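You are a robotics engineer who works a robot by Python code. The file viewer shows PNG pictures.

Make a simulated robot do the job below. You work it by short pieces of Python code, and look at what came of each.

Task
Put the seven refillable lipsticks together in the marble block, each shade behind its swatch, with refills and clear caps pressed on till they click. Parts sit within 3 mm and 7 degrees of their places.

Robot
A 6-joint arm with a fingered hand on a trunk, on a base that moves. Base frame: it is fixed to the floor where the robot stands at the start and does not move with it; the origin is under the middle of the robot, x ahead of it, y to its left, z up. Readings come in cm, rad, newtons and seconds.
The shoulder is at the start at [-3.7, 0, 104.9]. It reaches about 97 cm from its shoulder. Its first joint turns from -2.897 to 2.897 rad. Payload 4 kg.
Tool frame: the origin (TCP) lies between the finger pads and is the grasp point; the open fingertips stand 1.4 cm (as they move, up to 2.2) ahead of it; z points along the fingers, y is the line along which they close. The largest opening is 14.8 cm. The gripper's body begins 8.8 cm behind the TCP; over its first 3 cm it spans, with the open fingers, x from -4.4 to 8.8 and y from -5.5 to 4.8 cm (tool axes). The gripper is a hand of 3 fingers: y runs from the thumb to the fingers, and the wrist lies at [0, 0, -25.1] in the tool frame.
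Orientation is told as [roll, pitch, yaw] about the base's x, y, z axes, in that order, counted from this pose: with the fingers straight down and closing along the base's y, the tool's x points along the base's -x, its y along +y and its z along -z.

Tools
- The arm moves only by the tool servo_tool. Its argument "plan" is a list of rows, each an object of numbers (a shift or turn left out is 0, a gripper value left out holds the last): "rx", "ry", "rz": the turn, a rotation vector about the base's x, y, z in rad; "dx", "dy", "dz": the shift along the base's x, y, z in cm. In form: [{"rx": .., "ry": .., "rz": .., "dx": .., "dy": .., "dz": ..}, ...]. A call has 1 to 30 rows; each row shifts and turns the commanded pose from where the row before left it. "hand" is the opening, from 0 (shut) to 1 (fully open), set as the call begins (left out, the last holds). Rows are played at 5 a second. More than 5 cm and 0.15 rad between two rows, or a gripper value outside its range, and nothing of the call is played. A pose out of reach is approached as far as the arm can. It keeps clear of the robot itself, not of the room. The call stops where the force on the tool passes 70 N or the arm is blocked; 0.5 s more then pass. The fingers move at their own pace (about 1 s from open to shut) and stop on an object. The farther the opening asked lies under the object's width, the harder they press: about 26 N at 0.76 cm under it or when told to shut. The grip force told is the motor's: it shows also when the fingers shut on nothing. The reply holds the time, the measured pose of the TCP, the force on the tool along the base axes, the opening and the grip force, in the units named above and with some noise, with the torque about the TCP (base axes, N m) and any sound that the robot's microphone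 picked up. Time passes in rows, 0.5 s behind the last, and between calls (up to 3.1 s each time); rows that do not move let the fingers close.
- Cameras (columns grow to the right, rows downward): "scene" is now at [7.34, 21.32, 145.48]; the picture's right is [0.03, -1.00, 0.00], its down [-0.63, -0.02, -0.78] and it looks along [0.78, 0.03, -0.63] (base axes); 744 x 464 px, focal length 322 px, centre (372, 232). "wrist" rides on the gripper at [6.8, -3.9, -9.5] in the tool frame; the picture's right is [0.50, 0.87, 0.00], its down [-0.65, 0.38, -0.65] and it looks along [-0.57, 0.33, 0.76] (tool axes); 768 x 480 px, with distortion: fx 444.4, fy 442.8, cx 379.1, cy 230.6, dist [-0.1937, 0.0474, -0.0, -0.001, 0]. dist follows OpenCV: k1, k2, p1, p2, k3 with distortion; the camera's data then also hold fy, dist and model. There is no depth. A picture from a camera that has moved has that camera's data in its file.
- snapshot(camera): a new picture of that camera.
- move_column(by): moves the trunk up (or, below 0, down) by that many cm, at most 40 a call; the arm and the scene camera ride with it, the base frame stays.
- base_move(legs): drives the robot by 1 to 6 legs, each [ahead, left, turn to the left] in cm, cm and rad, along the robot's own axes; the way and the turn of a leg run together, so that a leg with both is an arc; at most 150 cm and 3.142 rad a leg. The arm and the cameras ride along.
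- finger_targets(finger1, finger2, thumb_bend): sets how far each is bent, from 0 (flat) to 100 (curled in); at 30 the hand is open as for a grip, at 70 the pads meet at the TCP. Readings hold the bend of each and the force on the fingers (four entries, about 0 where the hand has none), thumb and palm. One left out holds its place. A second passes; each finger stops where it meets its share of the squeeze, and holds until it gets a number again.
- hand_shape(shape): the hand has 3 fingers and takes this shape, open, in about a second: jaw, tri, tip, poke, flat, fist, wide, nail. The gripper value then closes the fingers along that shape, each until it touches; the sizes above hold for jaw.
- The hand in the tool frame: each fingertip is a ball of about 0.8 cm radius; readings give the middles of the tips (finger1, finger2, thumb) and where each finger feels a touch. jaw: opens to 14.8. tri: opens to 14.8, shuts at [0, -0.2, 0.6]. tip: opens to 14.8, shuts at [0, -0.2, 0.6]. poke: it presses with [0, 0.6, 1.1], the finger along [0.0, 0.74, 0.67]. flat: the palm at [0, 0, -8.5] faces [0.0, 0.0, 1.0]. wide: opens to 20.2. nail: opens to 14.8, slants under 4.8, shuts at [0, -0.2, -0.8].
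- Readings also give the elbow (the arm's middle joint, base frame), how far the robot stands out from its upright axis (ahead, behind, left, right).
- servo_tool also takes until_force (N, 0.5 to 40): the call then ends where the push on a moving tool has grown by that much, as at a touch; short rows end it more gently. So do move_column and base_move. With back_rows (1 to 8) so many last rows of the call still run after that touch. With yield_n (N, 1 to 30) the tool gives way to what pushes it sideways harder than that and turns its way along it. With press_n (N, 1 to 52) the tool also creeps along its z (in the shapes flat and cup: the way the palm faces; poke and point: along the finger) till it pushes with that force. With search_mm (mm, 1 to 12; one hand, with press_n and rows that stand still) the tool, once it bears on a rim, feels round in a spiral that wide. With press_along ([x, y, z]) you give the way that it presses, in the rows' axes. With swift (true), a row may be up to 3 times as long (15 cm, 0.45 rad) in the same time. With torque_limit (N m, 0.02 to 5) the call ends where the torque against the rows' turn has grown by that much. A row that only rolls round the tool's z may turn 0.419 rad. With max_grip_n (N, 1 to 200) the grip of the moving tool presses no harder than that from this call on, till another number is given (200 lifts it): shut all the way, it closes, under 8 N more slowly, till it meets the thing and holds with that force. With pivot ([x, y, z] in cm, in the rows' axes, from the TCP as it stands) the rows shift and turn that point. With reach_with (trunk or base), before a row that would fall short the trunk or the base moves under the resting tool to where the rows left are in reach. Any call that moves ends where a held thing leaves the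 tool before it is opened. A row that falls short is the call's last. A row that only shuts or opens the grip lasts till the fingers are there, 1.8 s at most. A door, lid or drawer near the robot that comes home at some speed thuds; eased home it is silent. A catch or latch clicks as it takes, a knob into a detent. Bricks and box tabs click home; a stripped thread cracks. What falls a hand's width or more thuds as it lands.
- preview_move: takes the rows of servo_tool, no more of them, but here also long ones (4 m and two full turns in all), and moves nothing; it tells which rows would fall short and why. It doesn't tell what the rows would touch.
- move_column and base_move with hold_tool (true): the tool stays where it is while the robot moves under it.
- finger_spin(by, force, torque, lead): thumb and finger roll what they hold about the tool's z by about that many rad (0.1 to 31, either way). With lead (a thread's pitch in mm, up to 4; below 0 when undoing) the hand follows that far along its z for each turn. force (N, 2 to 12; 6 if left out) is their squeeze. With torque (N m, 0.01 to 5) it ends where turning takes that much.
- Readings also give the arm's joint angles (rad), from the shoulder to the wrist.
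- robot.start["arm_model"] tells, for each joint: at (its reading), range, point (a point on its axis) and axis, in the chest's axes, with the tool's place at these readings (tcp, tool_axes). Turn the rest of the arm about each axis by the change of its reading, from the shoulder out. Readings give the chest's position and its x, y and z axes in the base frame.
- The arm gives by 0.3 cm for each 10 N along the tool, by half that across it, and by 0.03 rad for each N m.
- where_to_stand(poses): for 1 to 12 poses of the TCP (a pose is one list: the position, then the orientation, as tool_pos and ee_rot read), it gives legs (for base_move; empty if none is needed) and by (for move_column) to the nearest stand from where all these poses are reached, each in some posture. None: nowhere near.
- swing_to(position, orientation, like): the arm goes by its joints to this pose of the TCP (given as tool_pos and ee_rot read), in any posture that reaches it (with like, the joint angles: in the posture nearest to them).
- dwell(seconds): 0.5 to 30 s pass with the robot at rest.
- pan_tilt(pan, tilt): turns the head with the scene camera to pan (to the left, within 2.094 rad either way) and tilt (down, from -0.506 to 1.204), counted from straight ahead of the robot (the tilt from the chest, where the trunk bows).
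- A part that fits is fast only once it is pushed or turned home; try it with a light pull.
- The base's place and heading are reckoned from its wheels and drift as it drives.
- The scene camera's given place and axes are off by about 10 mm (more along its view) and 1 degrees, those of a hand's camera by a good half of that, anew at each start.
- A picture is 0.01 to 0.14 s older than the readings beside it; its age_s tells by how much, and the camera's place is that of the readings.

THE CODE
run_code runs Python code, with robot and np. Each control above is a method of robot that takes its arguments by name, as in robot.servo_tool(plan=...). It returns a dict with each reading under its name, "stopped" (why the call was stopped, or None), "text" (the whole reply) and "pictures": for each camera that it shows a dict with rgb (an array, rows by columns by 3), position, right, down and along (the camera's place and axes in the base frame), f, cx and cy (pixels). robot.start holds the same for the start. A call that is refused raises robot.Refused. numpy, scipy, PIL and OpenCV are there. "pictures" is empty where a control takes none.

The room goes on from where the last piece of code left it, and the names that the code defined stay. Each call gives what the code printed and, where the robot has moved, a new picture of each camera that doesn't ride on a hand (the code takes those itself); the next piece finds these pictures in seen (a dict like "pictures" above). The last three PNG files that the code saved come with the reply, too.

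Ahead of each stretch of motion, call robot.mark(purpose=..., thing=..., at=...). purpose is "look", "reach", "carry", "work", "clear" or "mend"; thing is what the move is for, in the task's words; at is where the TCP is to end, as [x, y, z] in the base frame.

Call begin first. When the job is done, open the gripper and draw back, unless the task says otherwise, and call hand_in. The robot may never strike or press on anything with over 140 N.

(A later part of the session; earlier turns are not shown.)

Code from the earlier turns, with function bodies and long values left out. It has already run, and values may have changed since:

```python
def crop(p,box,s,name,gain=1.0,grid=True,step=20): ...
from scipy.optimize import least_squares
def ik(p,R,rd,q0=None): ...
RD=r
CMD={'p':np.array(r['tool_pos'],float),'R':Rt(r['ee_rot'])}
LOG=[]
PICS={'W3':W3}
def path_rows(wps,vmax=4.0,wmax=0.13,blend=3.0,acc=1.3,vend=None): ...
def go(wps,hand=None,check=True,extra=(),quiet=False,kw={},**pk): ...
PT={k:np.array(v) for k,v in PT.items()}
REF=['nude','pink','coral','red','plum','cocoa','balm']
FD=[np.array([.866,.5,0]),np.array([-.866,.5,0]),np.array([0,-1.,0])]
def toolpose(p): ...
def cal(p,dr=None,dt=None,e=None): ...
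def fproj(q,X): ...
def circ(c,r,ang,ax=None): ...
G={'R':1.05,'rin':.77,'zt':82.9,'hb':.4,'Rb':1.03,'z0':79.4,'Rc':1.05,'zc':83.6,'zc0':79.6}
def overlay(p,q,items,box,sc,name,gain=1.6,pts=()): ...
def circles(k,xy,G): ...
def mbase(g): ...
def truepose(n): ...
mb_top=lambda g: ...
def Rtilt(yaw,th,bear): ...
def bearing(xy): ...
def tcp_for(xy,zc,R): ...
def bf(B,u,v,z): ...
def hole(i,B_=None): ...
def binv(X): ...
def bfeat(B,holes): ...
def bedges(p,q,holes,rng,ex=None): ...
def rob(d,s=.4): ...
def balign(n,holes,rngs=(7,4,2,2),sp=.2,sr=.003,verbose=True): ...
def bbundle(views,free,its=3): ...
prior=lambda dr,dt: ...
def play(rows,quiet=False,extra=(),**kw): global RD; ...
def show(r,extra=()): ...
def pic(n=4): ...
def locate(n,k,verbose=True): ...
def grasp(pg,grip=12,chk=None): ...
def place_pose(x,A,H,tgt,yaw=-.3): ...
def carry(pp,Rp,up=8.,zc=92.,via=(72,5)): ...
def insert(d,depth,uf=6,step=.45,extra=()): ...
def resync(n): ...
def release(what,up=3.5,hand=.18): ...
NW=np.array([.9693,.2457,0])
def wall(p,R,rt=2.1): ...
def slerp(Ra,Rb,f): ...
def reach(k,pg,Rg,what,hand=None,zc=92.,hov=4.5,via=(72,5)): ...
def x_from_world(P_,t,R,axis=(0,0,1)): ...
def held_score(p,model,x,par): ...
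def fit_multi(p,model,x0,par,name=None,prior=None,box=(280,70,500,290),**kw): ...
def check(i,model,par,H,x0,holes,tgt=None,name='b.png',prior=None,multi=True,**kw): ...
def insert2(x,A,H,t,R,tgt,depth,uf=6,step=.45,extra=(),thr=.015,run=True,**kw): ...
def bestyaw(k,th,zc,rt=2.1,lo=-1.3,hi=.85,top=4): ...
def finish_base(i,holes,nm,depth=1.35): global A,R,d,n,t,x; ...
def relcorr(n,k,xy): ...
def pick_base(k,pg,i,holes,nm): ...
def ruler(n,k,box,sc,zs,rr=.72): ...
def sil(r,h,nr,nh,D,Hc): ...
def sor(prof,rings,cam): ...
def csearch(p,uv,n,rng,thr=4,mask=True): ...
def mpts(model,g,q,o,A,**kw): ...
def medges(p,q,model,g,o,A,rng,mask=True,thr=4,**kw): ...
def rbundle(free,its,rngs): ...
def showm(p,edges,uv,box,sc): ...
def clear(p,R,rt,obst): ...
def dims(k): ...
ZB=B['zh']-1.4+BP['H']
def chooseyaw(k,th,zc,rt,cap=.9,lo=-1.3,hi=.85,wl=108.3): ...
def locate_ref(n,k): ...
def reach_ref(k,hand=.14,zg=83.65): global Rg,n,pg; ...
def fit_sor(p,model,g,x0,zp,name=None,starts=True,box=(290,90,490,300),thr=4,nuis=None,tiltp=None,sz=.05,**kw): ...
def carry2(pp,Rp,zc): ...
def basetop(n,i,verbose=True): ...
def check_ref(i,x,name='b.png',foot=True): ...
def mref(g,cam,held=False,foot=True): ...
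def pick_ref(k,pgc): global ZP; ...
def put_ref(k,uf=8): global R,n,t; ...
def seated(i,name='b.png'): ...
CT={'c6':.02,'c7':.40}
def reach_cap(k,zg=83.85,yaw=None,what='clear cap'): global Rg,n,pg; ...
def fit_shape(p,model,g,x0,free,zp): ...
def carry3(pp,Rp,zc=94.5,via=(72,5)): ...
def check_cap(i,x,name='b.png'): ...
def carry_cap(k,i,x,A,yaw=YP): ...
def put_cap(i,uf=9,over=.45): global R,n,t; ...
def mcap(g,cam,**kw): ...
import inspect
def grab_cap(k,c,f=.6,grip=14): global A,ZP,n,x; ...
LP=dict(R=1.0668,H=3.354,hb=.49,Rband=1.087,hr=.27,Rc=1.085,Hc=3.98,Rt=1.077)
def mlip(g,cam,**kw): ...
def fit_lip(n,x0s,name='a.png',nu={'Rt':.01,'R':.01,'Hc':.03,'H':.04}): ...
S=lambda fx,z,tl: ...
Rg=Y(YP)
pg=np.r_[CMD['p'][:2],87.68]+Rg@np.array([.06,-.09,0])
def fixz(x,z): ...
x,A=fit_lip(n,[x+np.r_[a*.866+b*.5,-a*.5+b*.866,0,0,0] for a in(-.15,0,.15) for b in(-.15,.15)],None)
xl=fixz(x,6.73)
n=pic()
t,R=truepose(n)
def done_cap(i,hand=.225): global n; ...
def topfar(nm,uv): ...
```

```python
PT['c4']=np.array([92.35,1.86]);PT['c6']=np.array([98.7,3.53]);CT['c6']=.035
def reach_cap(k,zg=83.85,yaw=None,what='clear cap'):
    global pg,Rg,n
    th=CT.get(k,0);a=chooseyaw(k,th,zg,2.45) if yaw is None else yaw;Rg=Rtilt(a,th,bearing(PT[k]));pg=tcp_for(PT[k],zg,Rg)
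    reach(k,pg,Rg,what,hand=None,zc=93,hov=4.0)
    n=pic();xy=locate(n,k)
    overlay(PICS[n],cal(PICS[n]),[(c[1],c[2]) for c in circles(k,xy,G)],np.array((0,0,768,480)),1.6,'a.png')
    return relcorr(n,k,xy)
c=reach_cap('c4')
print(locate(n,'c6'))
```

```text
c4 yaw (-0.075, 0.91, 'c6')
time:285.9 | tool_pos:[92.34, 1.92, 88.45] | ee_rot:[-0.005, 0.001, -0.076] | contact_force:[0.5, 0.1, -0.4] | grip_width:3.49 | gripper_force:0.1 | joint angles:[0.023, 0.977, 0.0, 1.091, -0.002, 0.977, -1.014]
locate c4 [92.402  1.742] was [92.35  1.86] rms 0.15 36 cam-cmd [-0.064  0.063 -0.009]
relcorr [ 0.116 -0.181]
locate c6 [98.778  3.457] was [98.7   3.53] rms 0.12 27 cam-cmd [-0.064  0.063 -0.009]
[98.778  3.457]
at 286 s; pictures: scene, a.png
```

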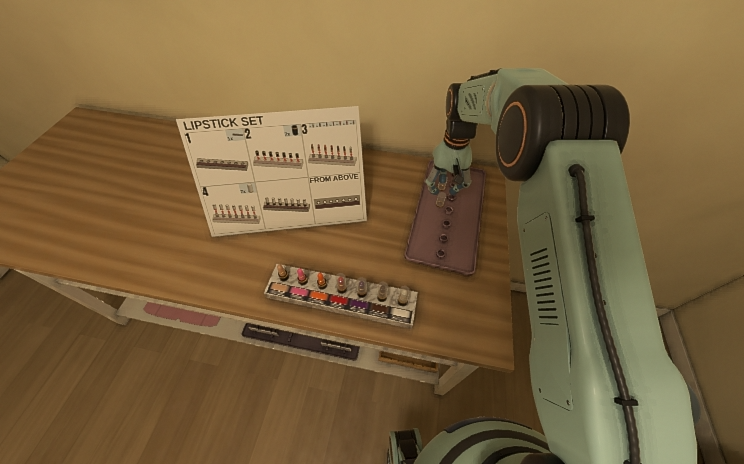

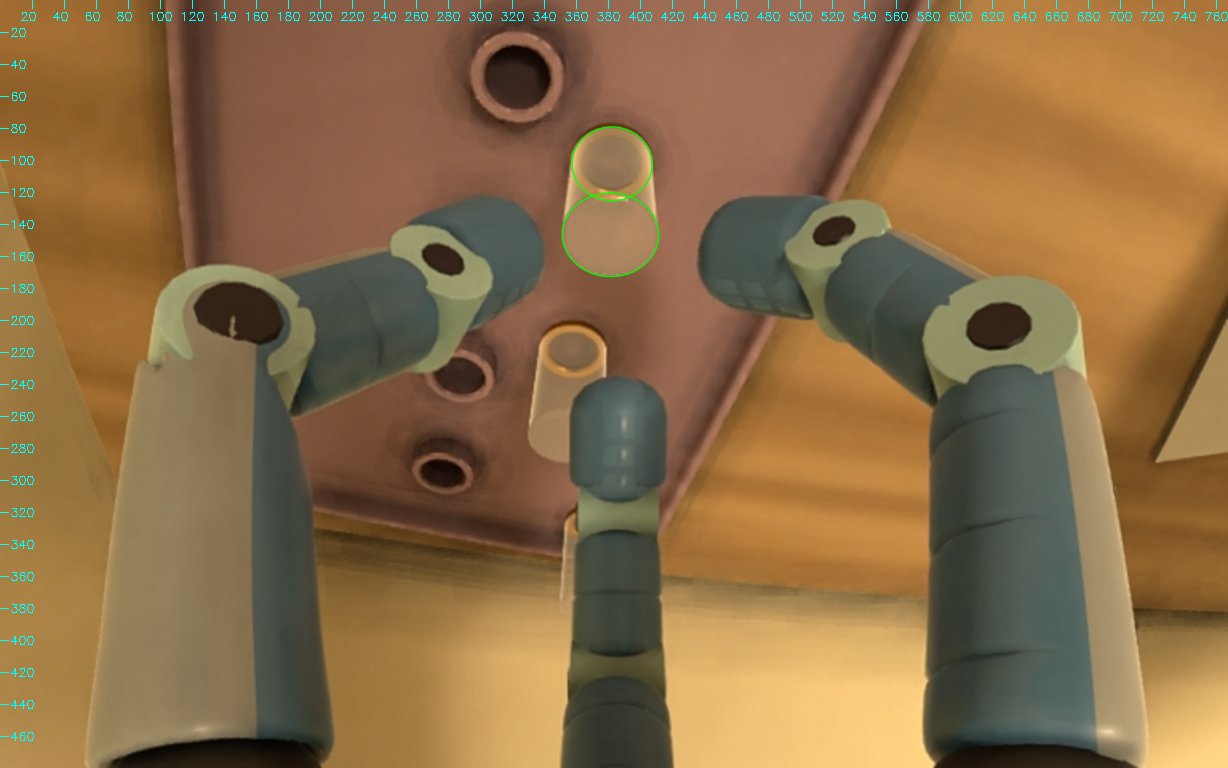

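```python
PT['c6']=np.array([98.8,3.46]);PT['c4']=np.array([92.44,1.70])
r=grab_cap('c4',c,f=.9)
assert 1.5<r['grip_width']<2.1 and np.abs(x[3:5]).max()<.12 and min(r['finger forces'][j] for j in(0,1,4))>3
n,x,A,t,R,tg=carry_cap('c4',3,x,A)
```

```text
time:288.5 | tool_pos:[92.4, 1.81, 84.45] | ee_rot:[-0.003, -0.001, -0.078] | contact_force:[0.5, 0.4, 0.4] | grip_width:1.85 | gripper_force:14.2 | finger forces:[10.7, 12.0, 0.0, 0.0, 10.7, 0.0]
   >> mean force: [0.11, -0.03, 0.17]
   >> touch: [[0.94, 0.58, 0.47], [-1.11, 0.66, 0.57], [-0.12, -0.72, 0.49]]
x0 [ 0.015  0.002  3.62  -0.     0.   ]
held foot [0.04  0.109 3.526 0.022 0.018 1.081 1.081] sd [0.016 0.012 0.034 0.004 0.005] score 71.6 of 91 grip h 2.944 prior 3.04
time:292.2 | tool_pos:[54.53, 17.81, 92.52] | ee_rot:[0.019, -0.018, -0.277] | contact_force:[-0.4, 0.2, 0.0] | grip_width:1.79 | gripper_force:13.4 | joint angles:[-0.665, 0.574, 0.0, 1.838, -0.129, 0.635, -0.03]
   >> touch: [[0.83, 0.72, 0.47], [-1.13, 0.62, 0.55], [-0.14, -0.69, 0.51]]
align W122 [0.0947, -0.1702, 0.0502, 0.0015, 0.0008, 0.0032] n 133 rms 0.3 sd [0.028 0.016 0.014]
held foot [-0.016  0.194  3.553  0.049  0.019  1.091  1.08 ] sd [0.016 0.012 0.032 0.004 0.005] score 67.3 of 91 grip h 2.959 prior 3.04
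base top - hole [ 0.043 -0.042] 35 rms 0.28
true-cmd [0.11  0.122 0.05 ] foot [54.677 18.103 89.024] target-foot [-0.176 -0.188 -4.326] axis [0.01  0.027 1.   ] earlier [ 0.038 -0.039]
at 292 s; pictures: scene, a.png, b.png
```

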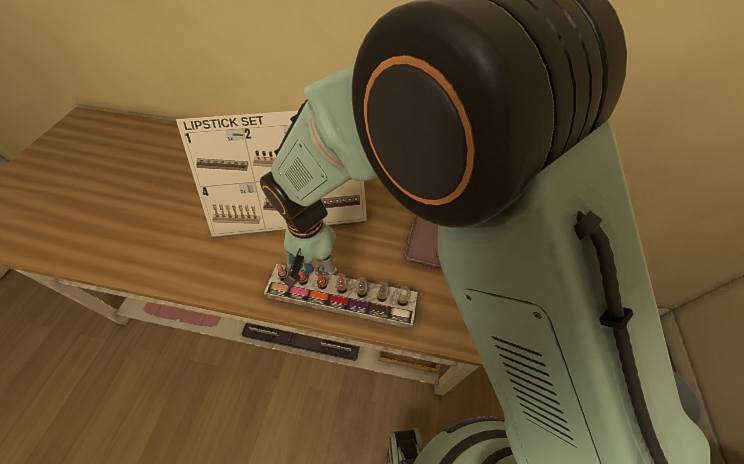

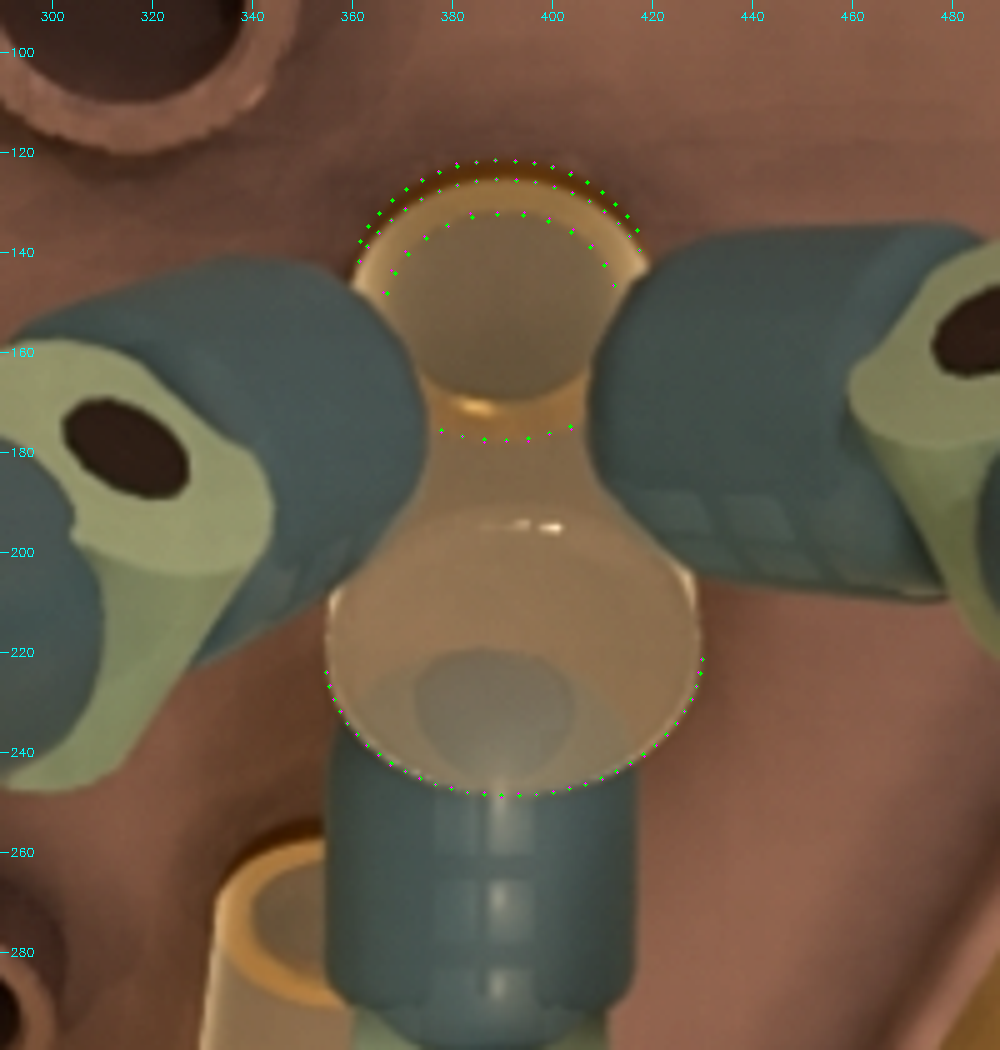

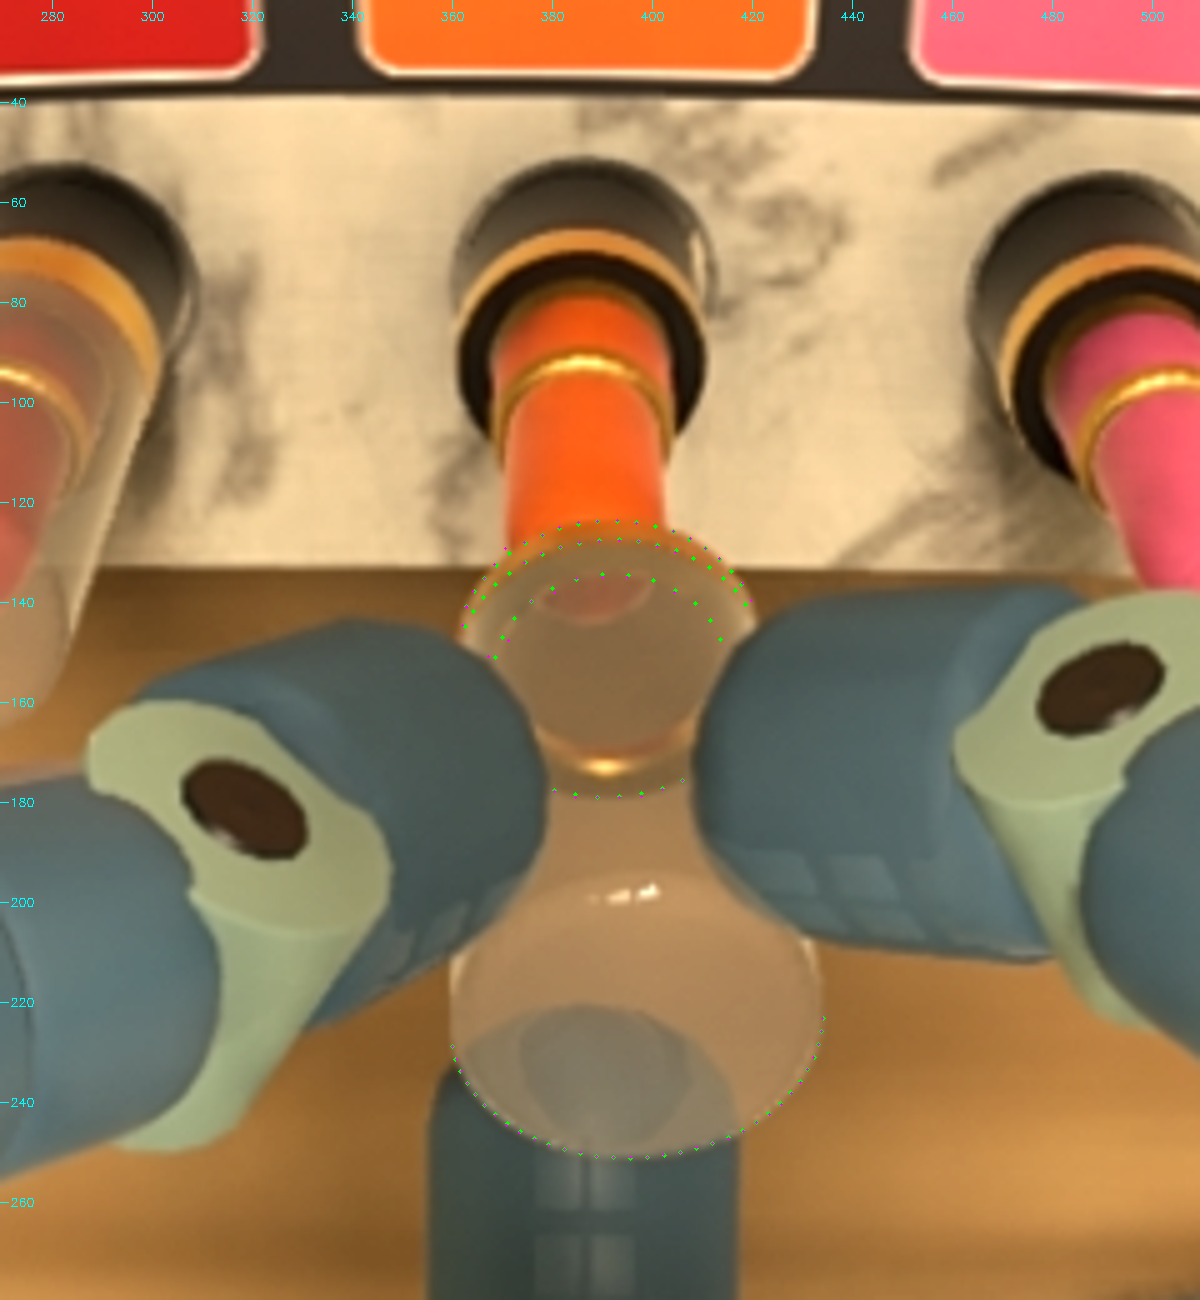

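```python
ok,gap=put_cap(3);print(ok,gap)
if ok and gap<.22:
    print(done_cap(3))
```

```text
corr [-0.211 -0.284 -4.336] [ 0.027 -0.01   0.   ]
time:295.1 | tool_pos:[54.28, 17.51, 88.37] | ee_rot:[0.047, -0.02, -0.275] | contact_force:[-1.3, -0.1, 2.7] | grip_width:1.9 | gripper_force:14.2 | finger forces:[14.3, 15.8, 0.0, 0.0, 6.7, 0.0]
   >> touch: [[0.78, 0.71, 0.51], [-1.15, 0.83, 0.54], [-0.13, -0.68, 0.46]]
   >> heard: snap
   >> stopped in row 11: the force on the tool changed by as much as was asked; the commanded pose now lies on the row's line, as far along as the tool got
align W123 [-0.0838, -0.0425, 0.1534, 0.0004, 0.0009, 0.0019] n 136 rms 0.21 sd [0.015 0.01  0.01 ]
gap 0.12449113263005529
True 0.12449113263005529
time:297.2 | tool_pos:[54.17, 17.45, 91.22] | ee_rot:[0.046, -0.018, -0.275] | contact_force:[-0.3, -0.6, -0.7] | grip_width:3.29 | gripper_force:0.2
align W124 [-0.0395, -0.0857, 0.0058, 0.0017, 0.0015, 0.0018] n 151 rms 0.29 sd [0.024 0.013 0.012]
W124 foot [ 0.198 -0.219  9.988  0.081  0.056  1.09   1.074  3.955  3.414] sd [0.03  0.02  0.105 0.005 0.006] score 69.9 of 96 at tips [-0.33   0.549  0.58 ] h 9.453999449349594
foot-hole [-0.158 -0.133  0.001] axis [0.046 0.02  0.999]
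True
at 297 s; pictures: scene, c.png, b.png
```

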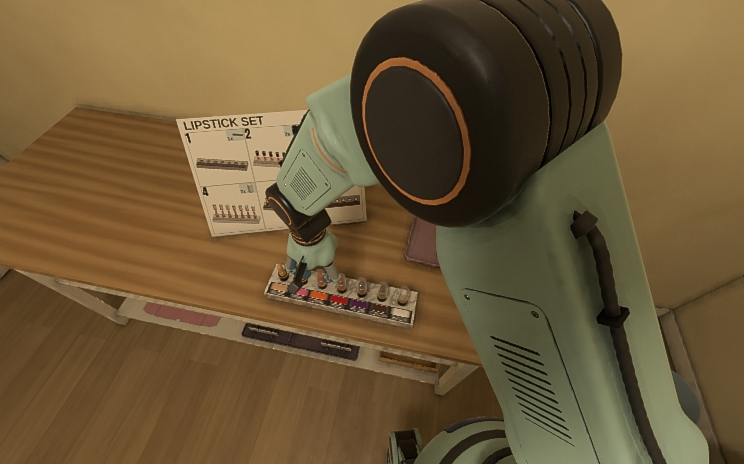

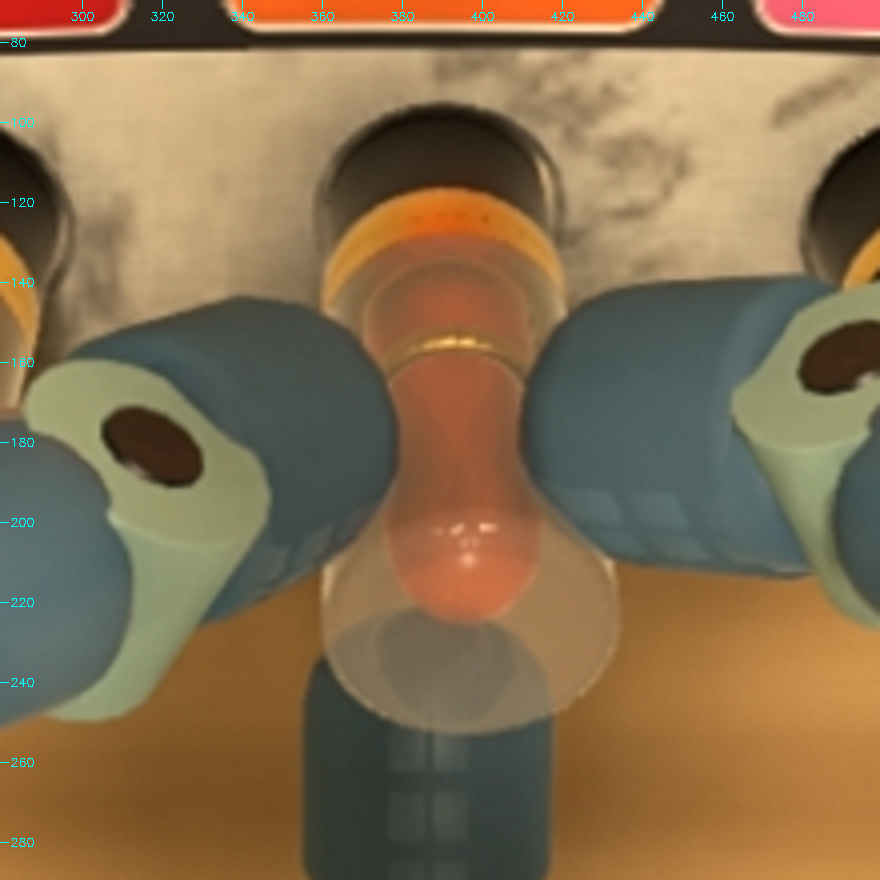

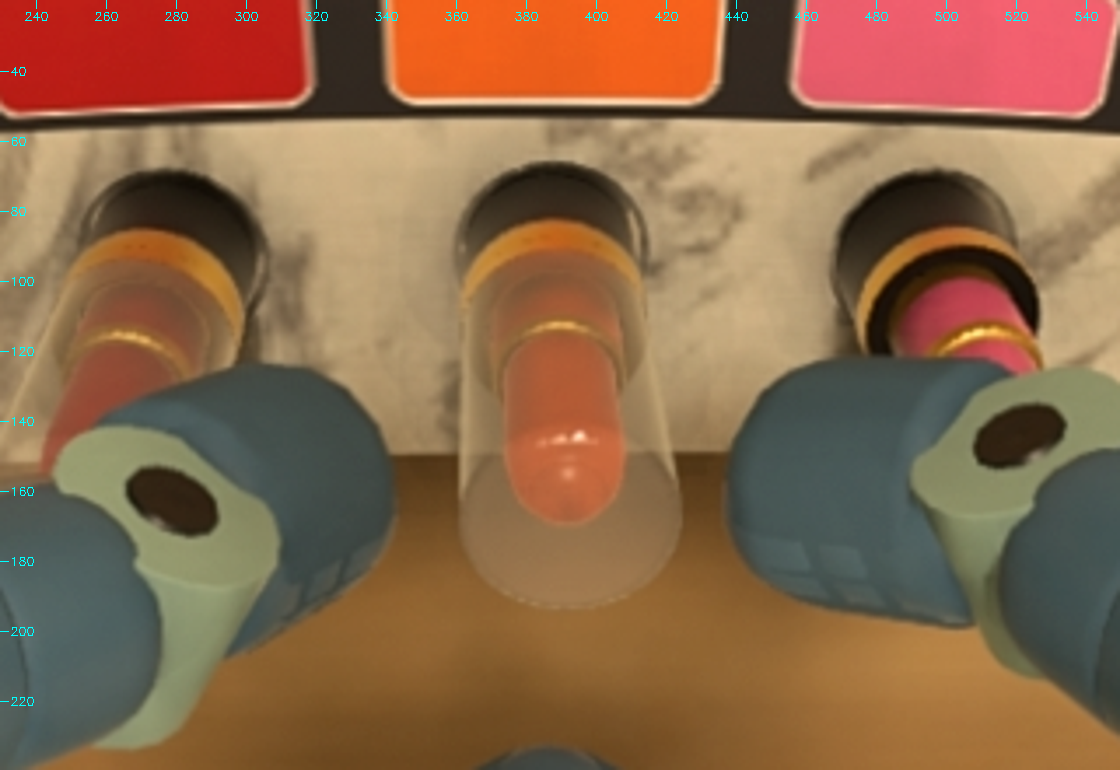

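```python
c=reach_cap('c6')
print(locate(n,'c7'))
```

```text
c6 yaw (-0.275, 3.47, 'c7')
time:300.7 | tool_pos:[98.73, 3.36, 88.41] | ee_rot:[0.021, -0.027, -0.279] | contact_force:[0.3, -0.3, 0.9] | grip_width:3.29 | gripper_force:0.0 | joint angles:[0.047, 1.216, 0.0, 0.588, 0.003, 1.204, -0.84]
locate c6 [98.785  3.579] was [98.8   3.46] rms 0.15 36 cam-cmd [ 0.066  0.051 -0.101]
relcorr [-0.081  0.067]
locate c7 [106.882   8.03 ] was [106.879   7.955] rms 0.18 23 cam-cmd [ 0.066  0.051 -0.101]
[106.882   8.03 ]
at 301 s; pictures: scene, a.png
```

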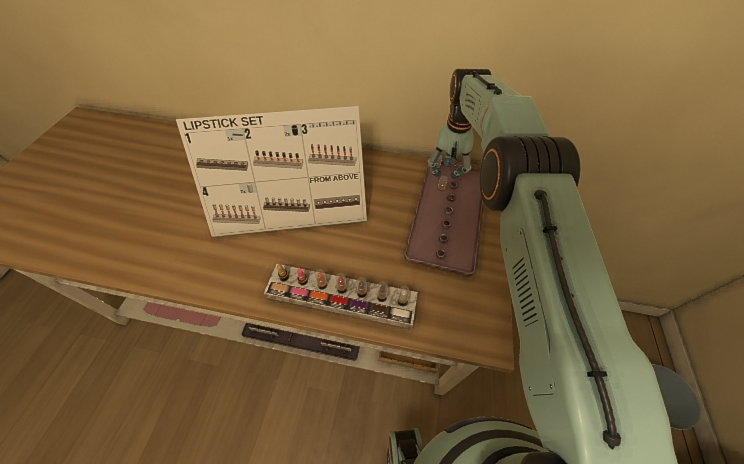

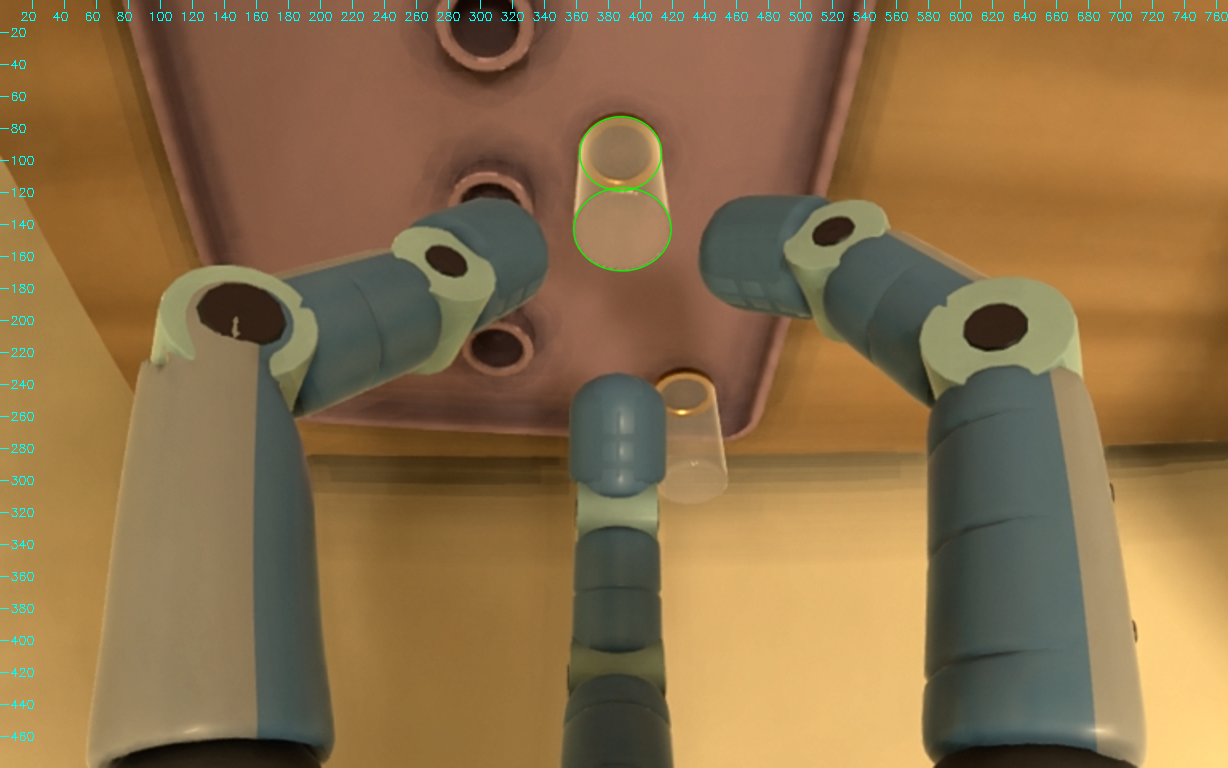

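```python
r=grab_cap('c6',c,f=.6)
assert 1.5<r['grip_width']<2.1 and np.abs(x[3:5]).max()<.12 and min(r['finger forces'][j] for j in(0,1,4))>3
n,x,A,t,R,tg=carry_cap('c6',2,x,A)
```

```text
time:303.3 | tool_pos:[98.77, 3.38, 84.34] | ee_rot:[0.023, -0.028, -0.278] | contact_force:[-0.1, -0.9, -0.5] | grip_width:1.57 | gripper_force:10.4 | finger forces:[12.6, 12.9, 0.1, 0.0, 13.0, 0.0]
   >> mean force: [0.16, -0.09, 0.31]
   >> touch: [[0.88, 0.62, 0.63], [-0.95, 0.58, 0.61], [0.04, -1.0, 0.57]]
x0 [ 0.022 -0.097  3.619  0.023  0.026]
held foot [ 0.246 -0.105  3.518  0.029  0.035  1.083  1.082] sd [0.015 0.011 0.033 0.004 0.005] score 73.2 of 91 grip h 2.947 prior 3.04
time:307.6 | tool_pos:[53.48, 22.47, 92.49] | ee_rot:[0.025, -0.034, -0.279] | contact_force:[0.0, 0.4, 0.5] | grip_width:1.6 | gripper_force:9.6 | joint angles:[-0.724, 0.649, 0.0, 1.691, -0.15, 0.705, 0.044]
   >> touch: [[0.94, 0.45, 0.65], [-0.89, 0.52, 0.57], [-0.03, -1.05, 0.62]]
align W127 [-0.0951, 0.0427, 0.087, -0.0012, 0.0005, 0.0004] n 99 rms 0.26 sd [0.029 0.019 0.021]
held foot [ 0.223 -0.084  3.561  0.016  0.03   1.089  1.076] sd [0.015 0.011 0.031 0.004 0.005] score 71.6 of 91 grip h 2.987 prior 3.04
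base top - hole [ 0.052 -0.025] 36 rms 0.28
true-cmd [ 0.038 -0.043 -0.038] foot [53.361 22.558 88.919] target-foot [-0.036  0.051 -4.221] axis [-0.005 -0.004  1.   ] earlier [ 0.033 -0.021]
at 308 s; pictures: scene, a.png, b.png
```

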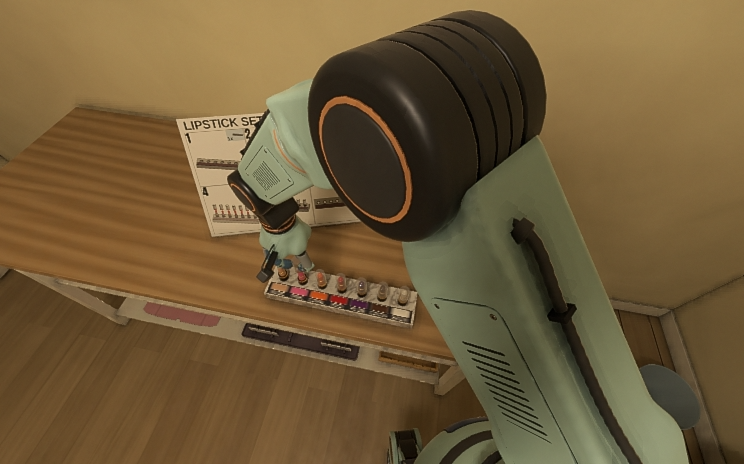

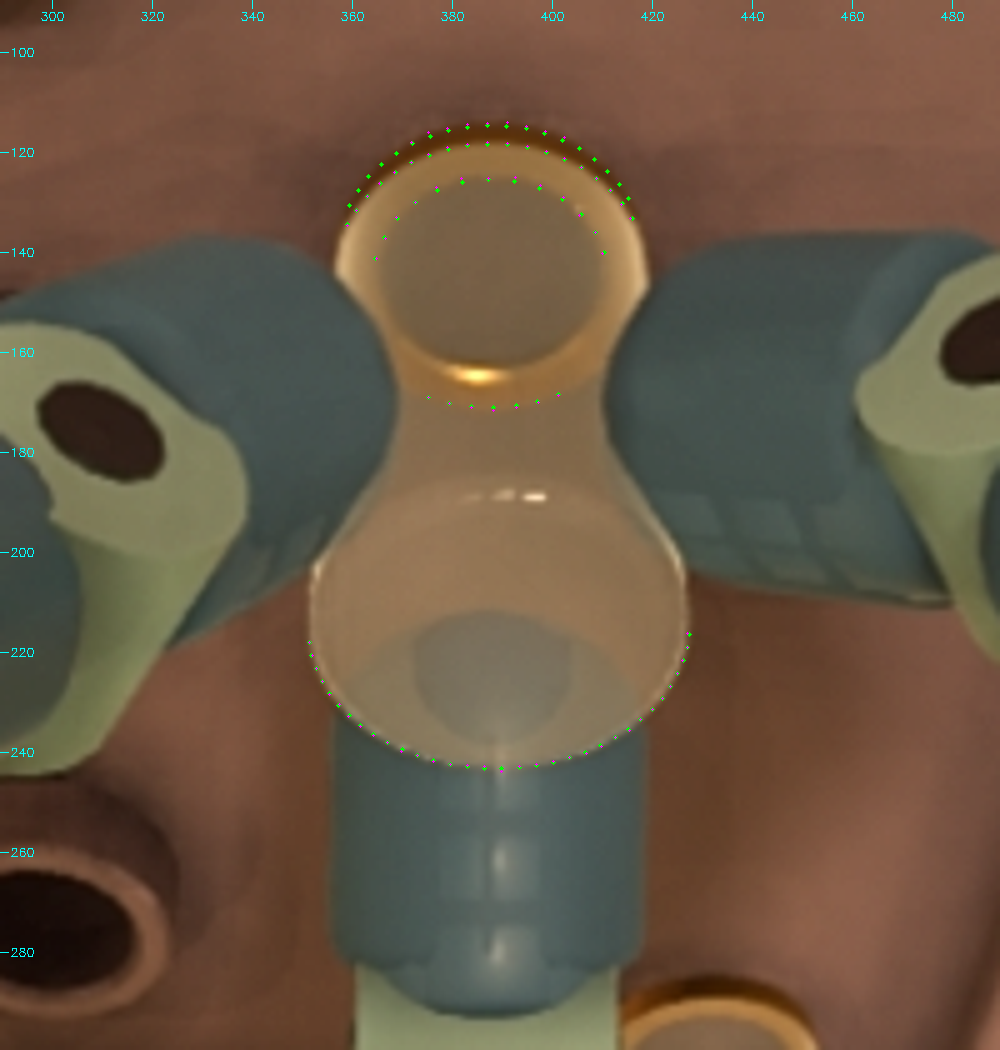

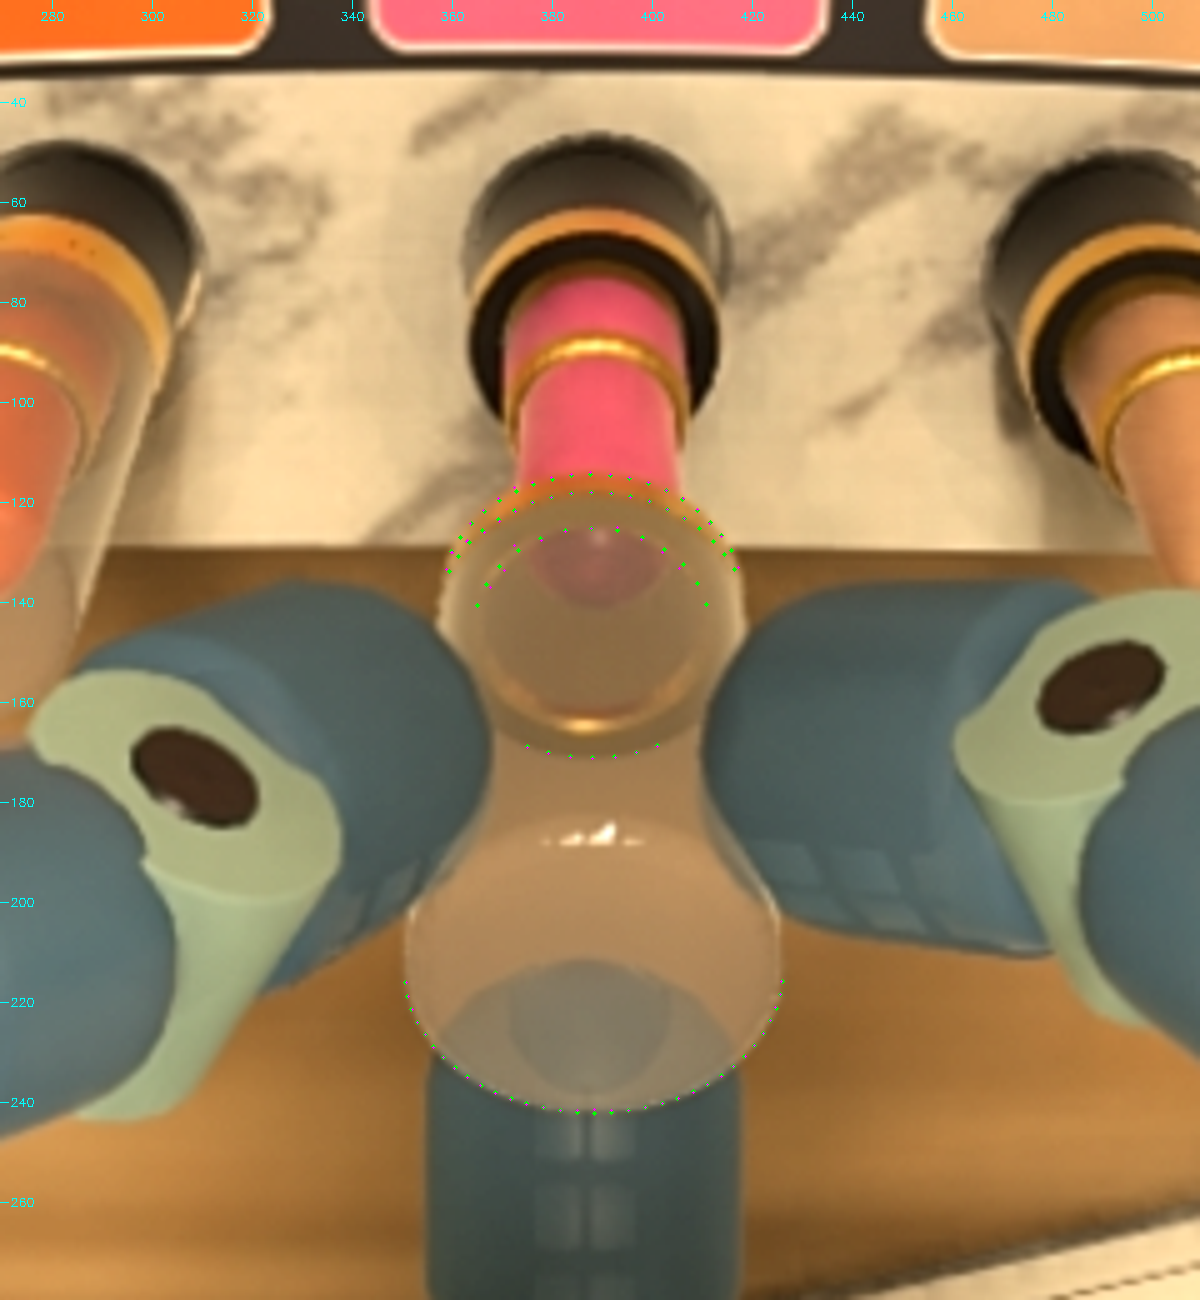

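```python
ok,gap=put_cap(2);print(ok,gap)
if ok and gap<.22:
    print(done_cap(2))
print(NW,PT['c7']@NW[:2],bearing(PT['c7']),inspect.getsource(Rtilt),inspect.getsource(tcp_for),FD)
for th in(.3,.35,.4,.45):
    for a in(.5,.6,.7,.8,.9):
        R_=Rtilt(a,th,bearing(PT['c7']));p_=tcp_for(PT['c7'],83.6,R_)
        tips=[(p_+R_@(d_*1.75+[0,0,.58]))[2] for d_ in FD]
        print(th,a,wall(p_,R_,2.35),np.round(tips,2))
```

```text
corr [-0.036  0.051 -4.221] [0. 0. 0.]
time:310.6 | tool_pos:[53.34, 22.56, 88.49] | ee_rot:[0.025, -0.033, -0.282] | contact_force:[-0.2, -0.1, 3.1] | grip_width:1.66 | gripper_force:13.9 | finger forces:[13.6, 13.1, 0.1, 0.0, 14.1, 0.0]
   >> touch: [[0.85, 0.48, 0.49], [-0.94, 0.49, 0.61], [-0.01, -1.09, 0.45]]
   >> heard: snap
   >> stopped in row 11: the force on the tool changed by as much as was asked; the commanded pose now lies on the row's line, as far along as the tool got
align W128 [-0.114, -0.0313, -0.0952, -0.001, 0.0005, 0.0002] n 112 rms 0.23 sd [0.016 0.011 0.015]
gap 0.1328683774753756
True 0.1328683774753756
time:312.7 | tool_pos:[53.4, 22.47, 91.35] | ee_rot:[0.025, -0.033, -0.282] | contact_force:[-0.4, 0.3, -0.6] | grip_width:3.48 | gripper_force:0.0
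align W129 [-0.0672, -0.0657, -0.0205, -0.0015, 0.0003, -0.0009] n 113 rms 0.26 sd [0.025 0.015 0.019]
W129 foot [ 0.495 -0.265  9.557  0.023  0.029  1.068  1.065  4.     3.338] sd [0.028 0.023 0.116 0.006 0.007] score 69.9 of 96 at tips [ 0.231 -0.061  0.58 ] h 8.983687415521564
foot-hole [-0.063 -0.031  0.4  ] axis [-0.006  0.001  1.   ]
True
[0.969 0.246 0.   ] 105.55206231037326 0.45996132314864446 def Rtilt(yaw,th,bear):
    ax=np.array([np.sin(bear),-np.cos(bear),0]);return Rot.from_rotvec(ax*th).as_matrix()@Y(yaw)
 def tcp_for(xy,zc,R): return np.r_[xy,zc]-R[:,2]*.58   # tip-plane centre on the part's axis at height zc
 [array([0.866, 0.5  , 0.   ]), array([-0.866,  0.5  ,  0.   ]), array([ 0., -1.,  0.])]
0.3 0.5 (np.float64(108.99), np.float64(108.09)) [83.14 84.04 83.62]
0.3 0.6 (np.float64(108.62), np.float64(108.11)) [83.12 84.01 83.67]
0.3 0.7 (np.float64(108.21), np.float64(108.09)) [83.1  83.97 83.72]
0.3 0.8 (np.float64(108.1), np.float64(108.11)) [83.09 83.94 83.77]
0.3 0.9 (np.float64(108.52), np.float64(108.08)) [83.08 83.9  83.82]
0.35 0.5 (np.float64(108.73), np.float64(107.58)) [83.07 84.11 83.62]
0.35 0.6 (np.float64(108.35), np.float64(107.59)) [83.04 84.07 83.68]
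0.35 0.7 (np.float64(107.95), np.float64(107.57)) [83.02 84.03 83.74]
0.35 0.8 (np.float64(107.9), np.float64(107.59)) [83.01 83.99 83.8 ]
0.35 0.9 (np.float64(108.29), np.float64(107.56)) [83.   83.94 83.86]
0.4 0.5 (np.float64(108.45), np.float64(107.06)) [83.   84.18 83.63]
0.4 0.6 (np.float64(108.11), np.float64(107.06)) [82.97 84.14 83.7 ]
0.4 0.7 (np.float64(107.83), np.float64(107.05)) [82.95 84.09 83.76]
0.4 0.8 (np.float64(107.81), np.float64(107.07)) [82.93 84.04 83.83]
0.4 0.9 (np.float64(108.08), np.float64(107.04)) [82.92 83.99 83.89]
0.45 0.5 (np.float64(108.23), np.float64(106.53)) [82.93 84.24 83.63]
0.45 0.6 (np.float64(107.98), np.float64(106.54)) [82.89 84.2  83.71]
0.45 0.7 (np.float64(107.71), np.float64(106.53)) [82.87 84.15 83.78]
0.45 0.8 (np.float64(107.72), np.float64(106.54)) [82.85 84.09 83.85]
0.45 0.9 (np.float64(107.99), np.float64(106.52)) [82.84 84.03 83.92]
at 313 s; pictures: scene, c.png, b.png
```

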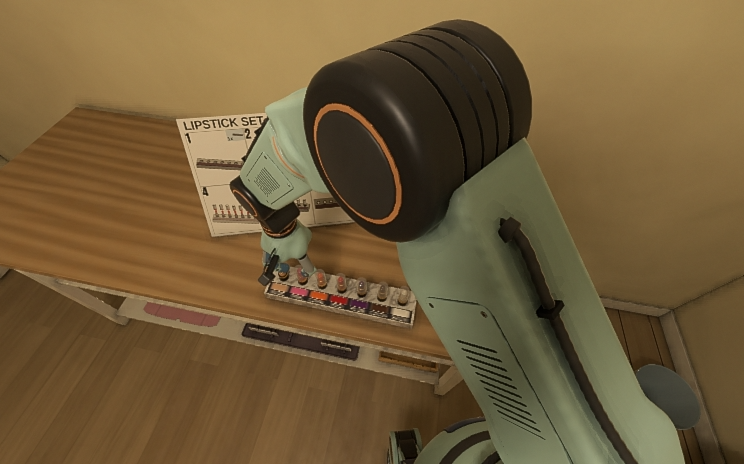

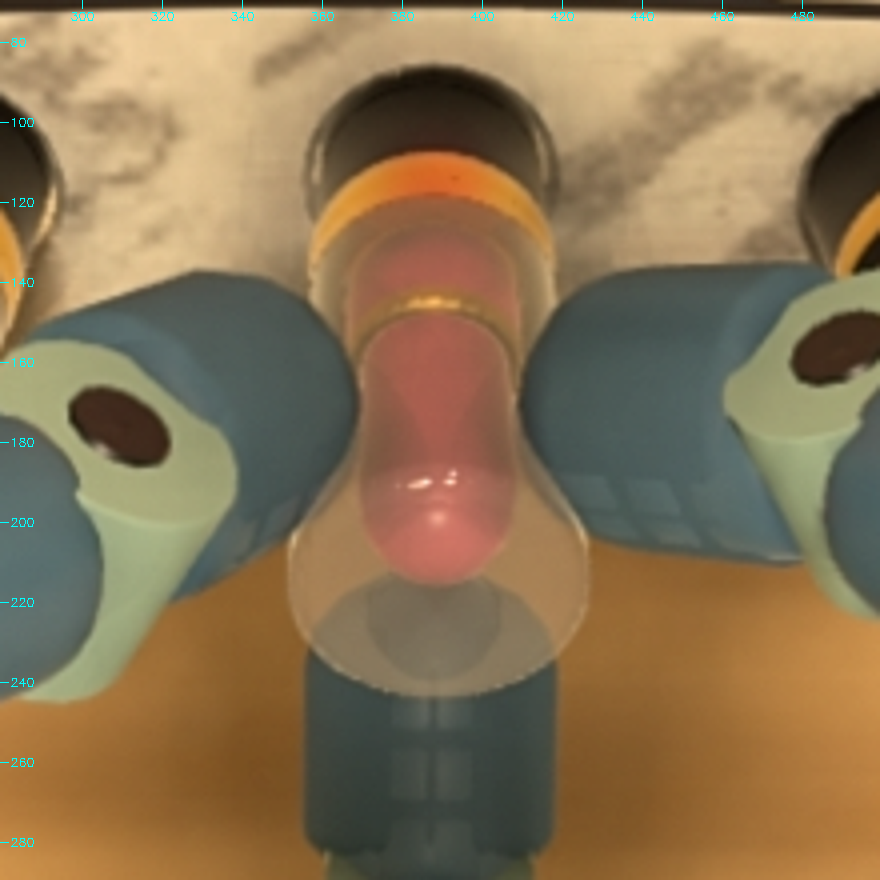

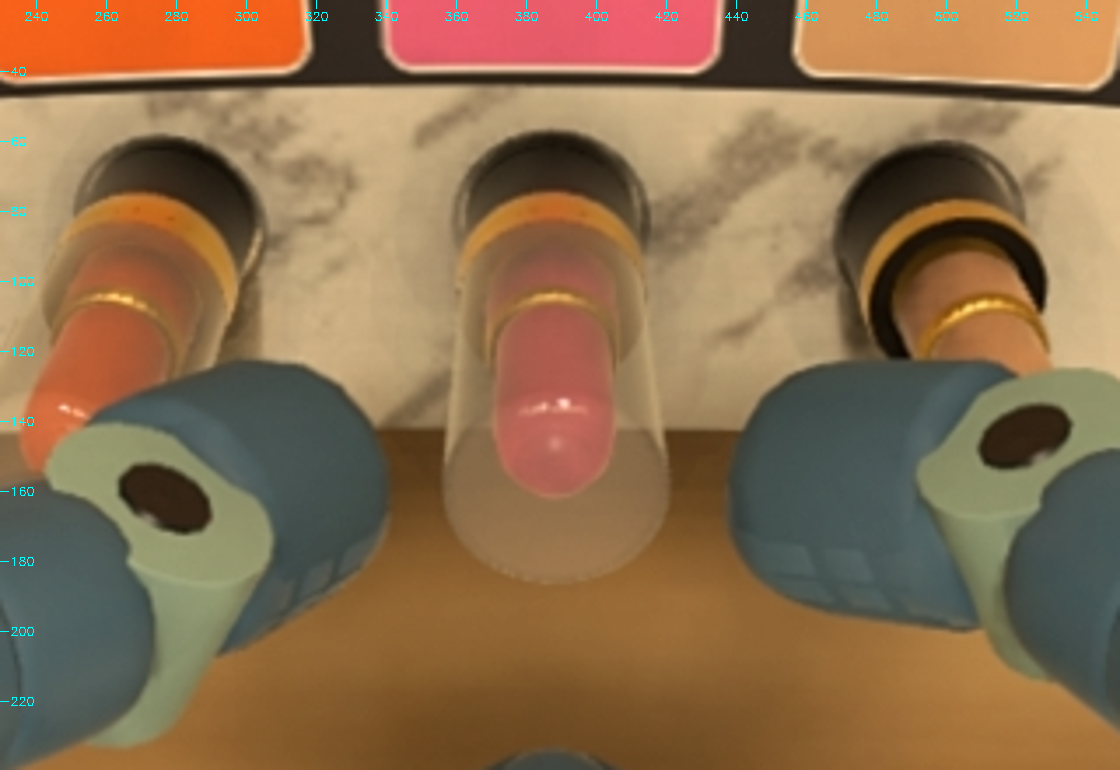

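```python
k='c7';b=bearing(PT[k]);ub=np.array([np.cos(b),np.sin(b),0])
for th in(.36,.40,.44):
    Rg=Rtilt(.72,th,b);pg=tcp_for(PT[k],83.6,Rg)
    p0=CMD['p'].copy()
    wps=[(np.r_[p0[:2]+[1.5,-1.3],93.],None),(np.r_[72,5,93.],slerp(CMD['R'],Rg,.45)),(pg-9*ub+[0,0,8],Rg),(pg-1.0*ub+[0,0,5.6],None),(pg+[0,0,4.0],None)]
    rows=path_rows(wps);print(th,len(rows),robot.preview_move(plan=rows)['text'][:300])
    rows=path_rows(wps+[(pg,None)]);print(len(rows),robot.preview_move(plan=rows[:30])['text'][:200])
    print(ik(pg+[0,0,4],Rg,RD,[.1,1.2,0,.6,0,1,-1.5]),ik(pg,Rg,RD,[.1,1.2,0,.6,0,1,-1.5]))
print([ (round(l[2]['time']),l[2]['tool_pos'],l[2]['ee_rot'],l[2]['joint angles']) for l in LOG if l[2]['tool_pos'][0]>102])
```

```text
0.36 18 every row is in reach
fingertips at the last pose, as now bent (base frame): [[104.6, 7.4, 86.8], [107.6, 10.2, 88.2], [108.6, 6.0, 87.8]]
19 every row is in reach
fingertips at the last pose, as now bent (base frame): [[104.6, 7.3, 82.8], [107.6, 10.1, 84.2], [108.5, 5.9, 83.8]]
(array([ 0.041,  1.37 ,  0.   ,  0.319,  0.004,  0.993, -1.831]), np.float64(2.340476509486131e-13)) (array([ 0.041,  1.478,  0.   ,  0.211,  0.004,  0.991, -1.831]), np.float64(0.16750528873042395))
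0.4 18 every row is in reach
fingertips at the last pose, as now bent (base frame): [[104.7, 7.4, 86.7], [107.6, 10.2, 88.3], [108.6, 5.9, 87.8]]
19 every row is in reach
fingertips at the last pose, as now bent (base frame): [[104.6, 7.4, 82.7], [107.5, 10.1, 84.3], [108.5, 5.9, 83.8]]
(array([ 0.041,  1.266,  0.   ,  0.55 ,  0.005,  0.827, -1.832]), np.float64(1.7775906450046875e-14)) (array([ 0.04 ,  1.351,  0.   ,  0.489,  0.005,  0.804, -1.832]), np.float64(1.7660765210320842e-12))
0.44 18 every row is in reach
fingertips at the last pose, as now bent (base frame): [[104.6, 7.4, 86.7], [107.5, 10.1, 88.3], [108.5, 5.9, 87.9]]
19 every row is in reach
fingertips at the last pose, as now bent (base frame): [[104.7, 7.4, 82.7], [107.5, 10.1, 84.3], [108.5, 5.9, 83.9]]
(array([ 0.041,  1.212,  0.   ,  0.676,  0.005,  0.715, -1.832]), np.float64(3.40823040924715e-14)) (array([ 0.04 ,  1.291,  0.   ,  0.63 ,  0.005,  0.683, -1.832]), np.float64(7.864458023994142e-14))
[(51, [107.55, -2.43, 88.17], [-0.062, -0.262, 0.557], [0.164, 1.239, 0.0, 0.571, 0.012, 0.965, -1.784]), (52, [107.69, -2.52, 83.9], [-0.062, -0.262, 0.557], [0.164, 1.321, 0.0, 0.531, 0.012, 0.923, -1.785]), (53, [107.69, -2.5, 83.9], [-0.062, -0.262, 0.557], [0.164, 1.321, 0.0, 0.532, 0.012, 0.923, -1.785]), (197, [105.72, 1.25, 89.03], [-0.067, -0.241, 0.656], [0.11, 1.222, 0.0, 0.579, 0.01, 0.993, -1.831]), (199, [105.72, 1.19, 84.0], [-0.067, -0.241, 0.656], [0.112, 1.319, 0.0, 0.524, 0.01, 0.951, -1.833]), (200, [105.73, 1.17, 84.01], [-0.067, -0.241, 0.656], [0.112, 1.318, 0.0, 0.524, 0.012, 0.951, -1.833])]
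at 313 s; pictures: scene
```

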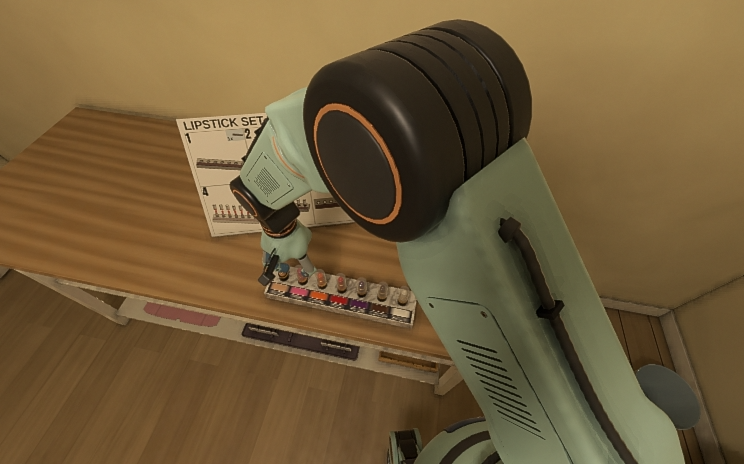

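```python
Rg=Rtilt(.72,.40,b);pg=tcp_for(PT[k],83.6,Rg);p0=CMD['p'].copy()
robot.mark(purpose='reach',thing='clear cap',at=list(map(float,pg)))
wps=[(np.r_[p0[:2]+[1.5,-1.3],93.],None),(np.r_[72,5,93.],slerp(CMD['R'],Rg,.45)),(pg-9*ub+[0,0,8],Rg),(pg-1.0*ub+[0,0,5.6],None),(pg+[0,0,4.0],None)]
r=go(wps,vend=.7,extra=('joint angles',))
n=pic();xy=locate(n,k)
overlay(PICS[n],cal(PICS[n]),[(c_[1],c_[2]) for c_ in circles(k,xy,G)],np.array((0,0,768,480)),1.6,'a.png')
c=relcorr(n,k,xy)
```

```text
time:316.8 | tool_pos:[106.74, 7.71, 88.22] | ee_rot:[-0.108, -0.385, 0.736] | contact_force:[0.2, -0.6, 0.2] | grip_width:3.48 | gripper_force:0.0 | joint angles:[0.042, 1.264, 0.0, 0.552, 0.005, 0.829, -1.831]
locate c7 [106.797   7.871] was [106.879   7.955] rms 0.55 35 cam-cmd [ 0.083  0.069 -0.07 ]
relcorr [-0.166 -0.152]
at 317 s; pictures: scene, a.png
```

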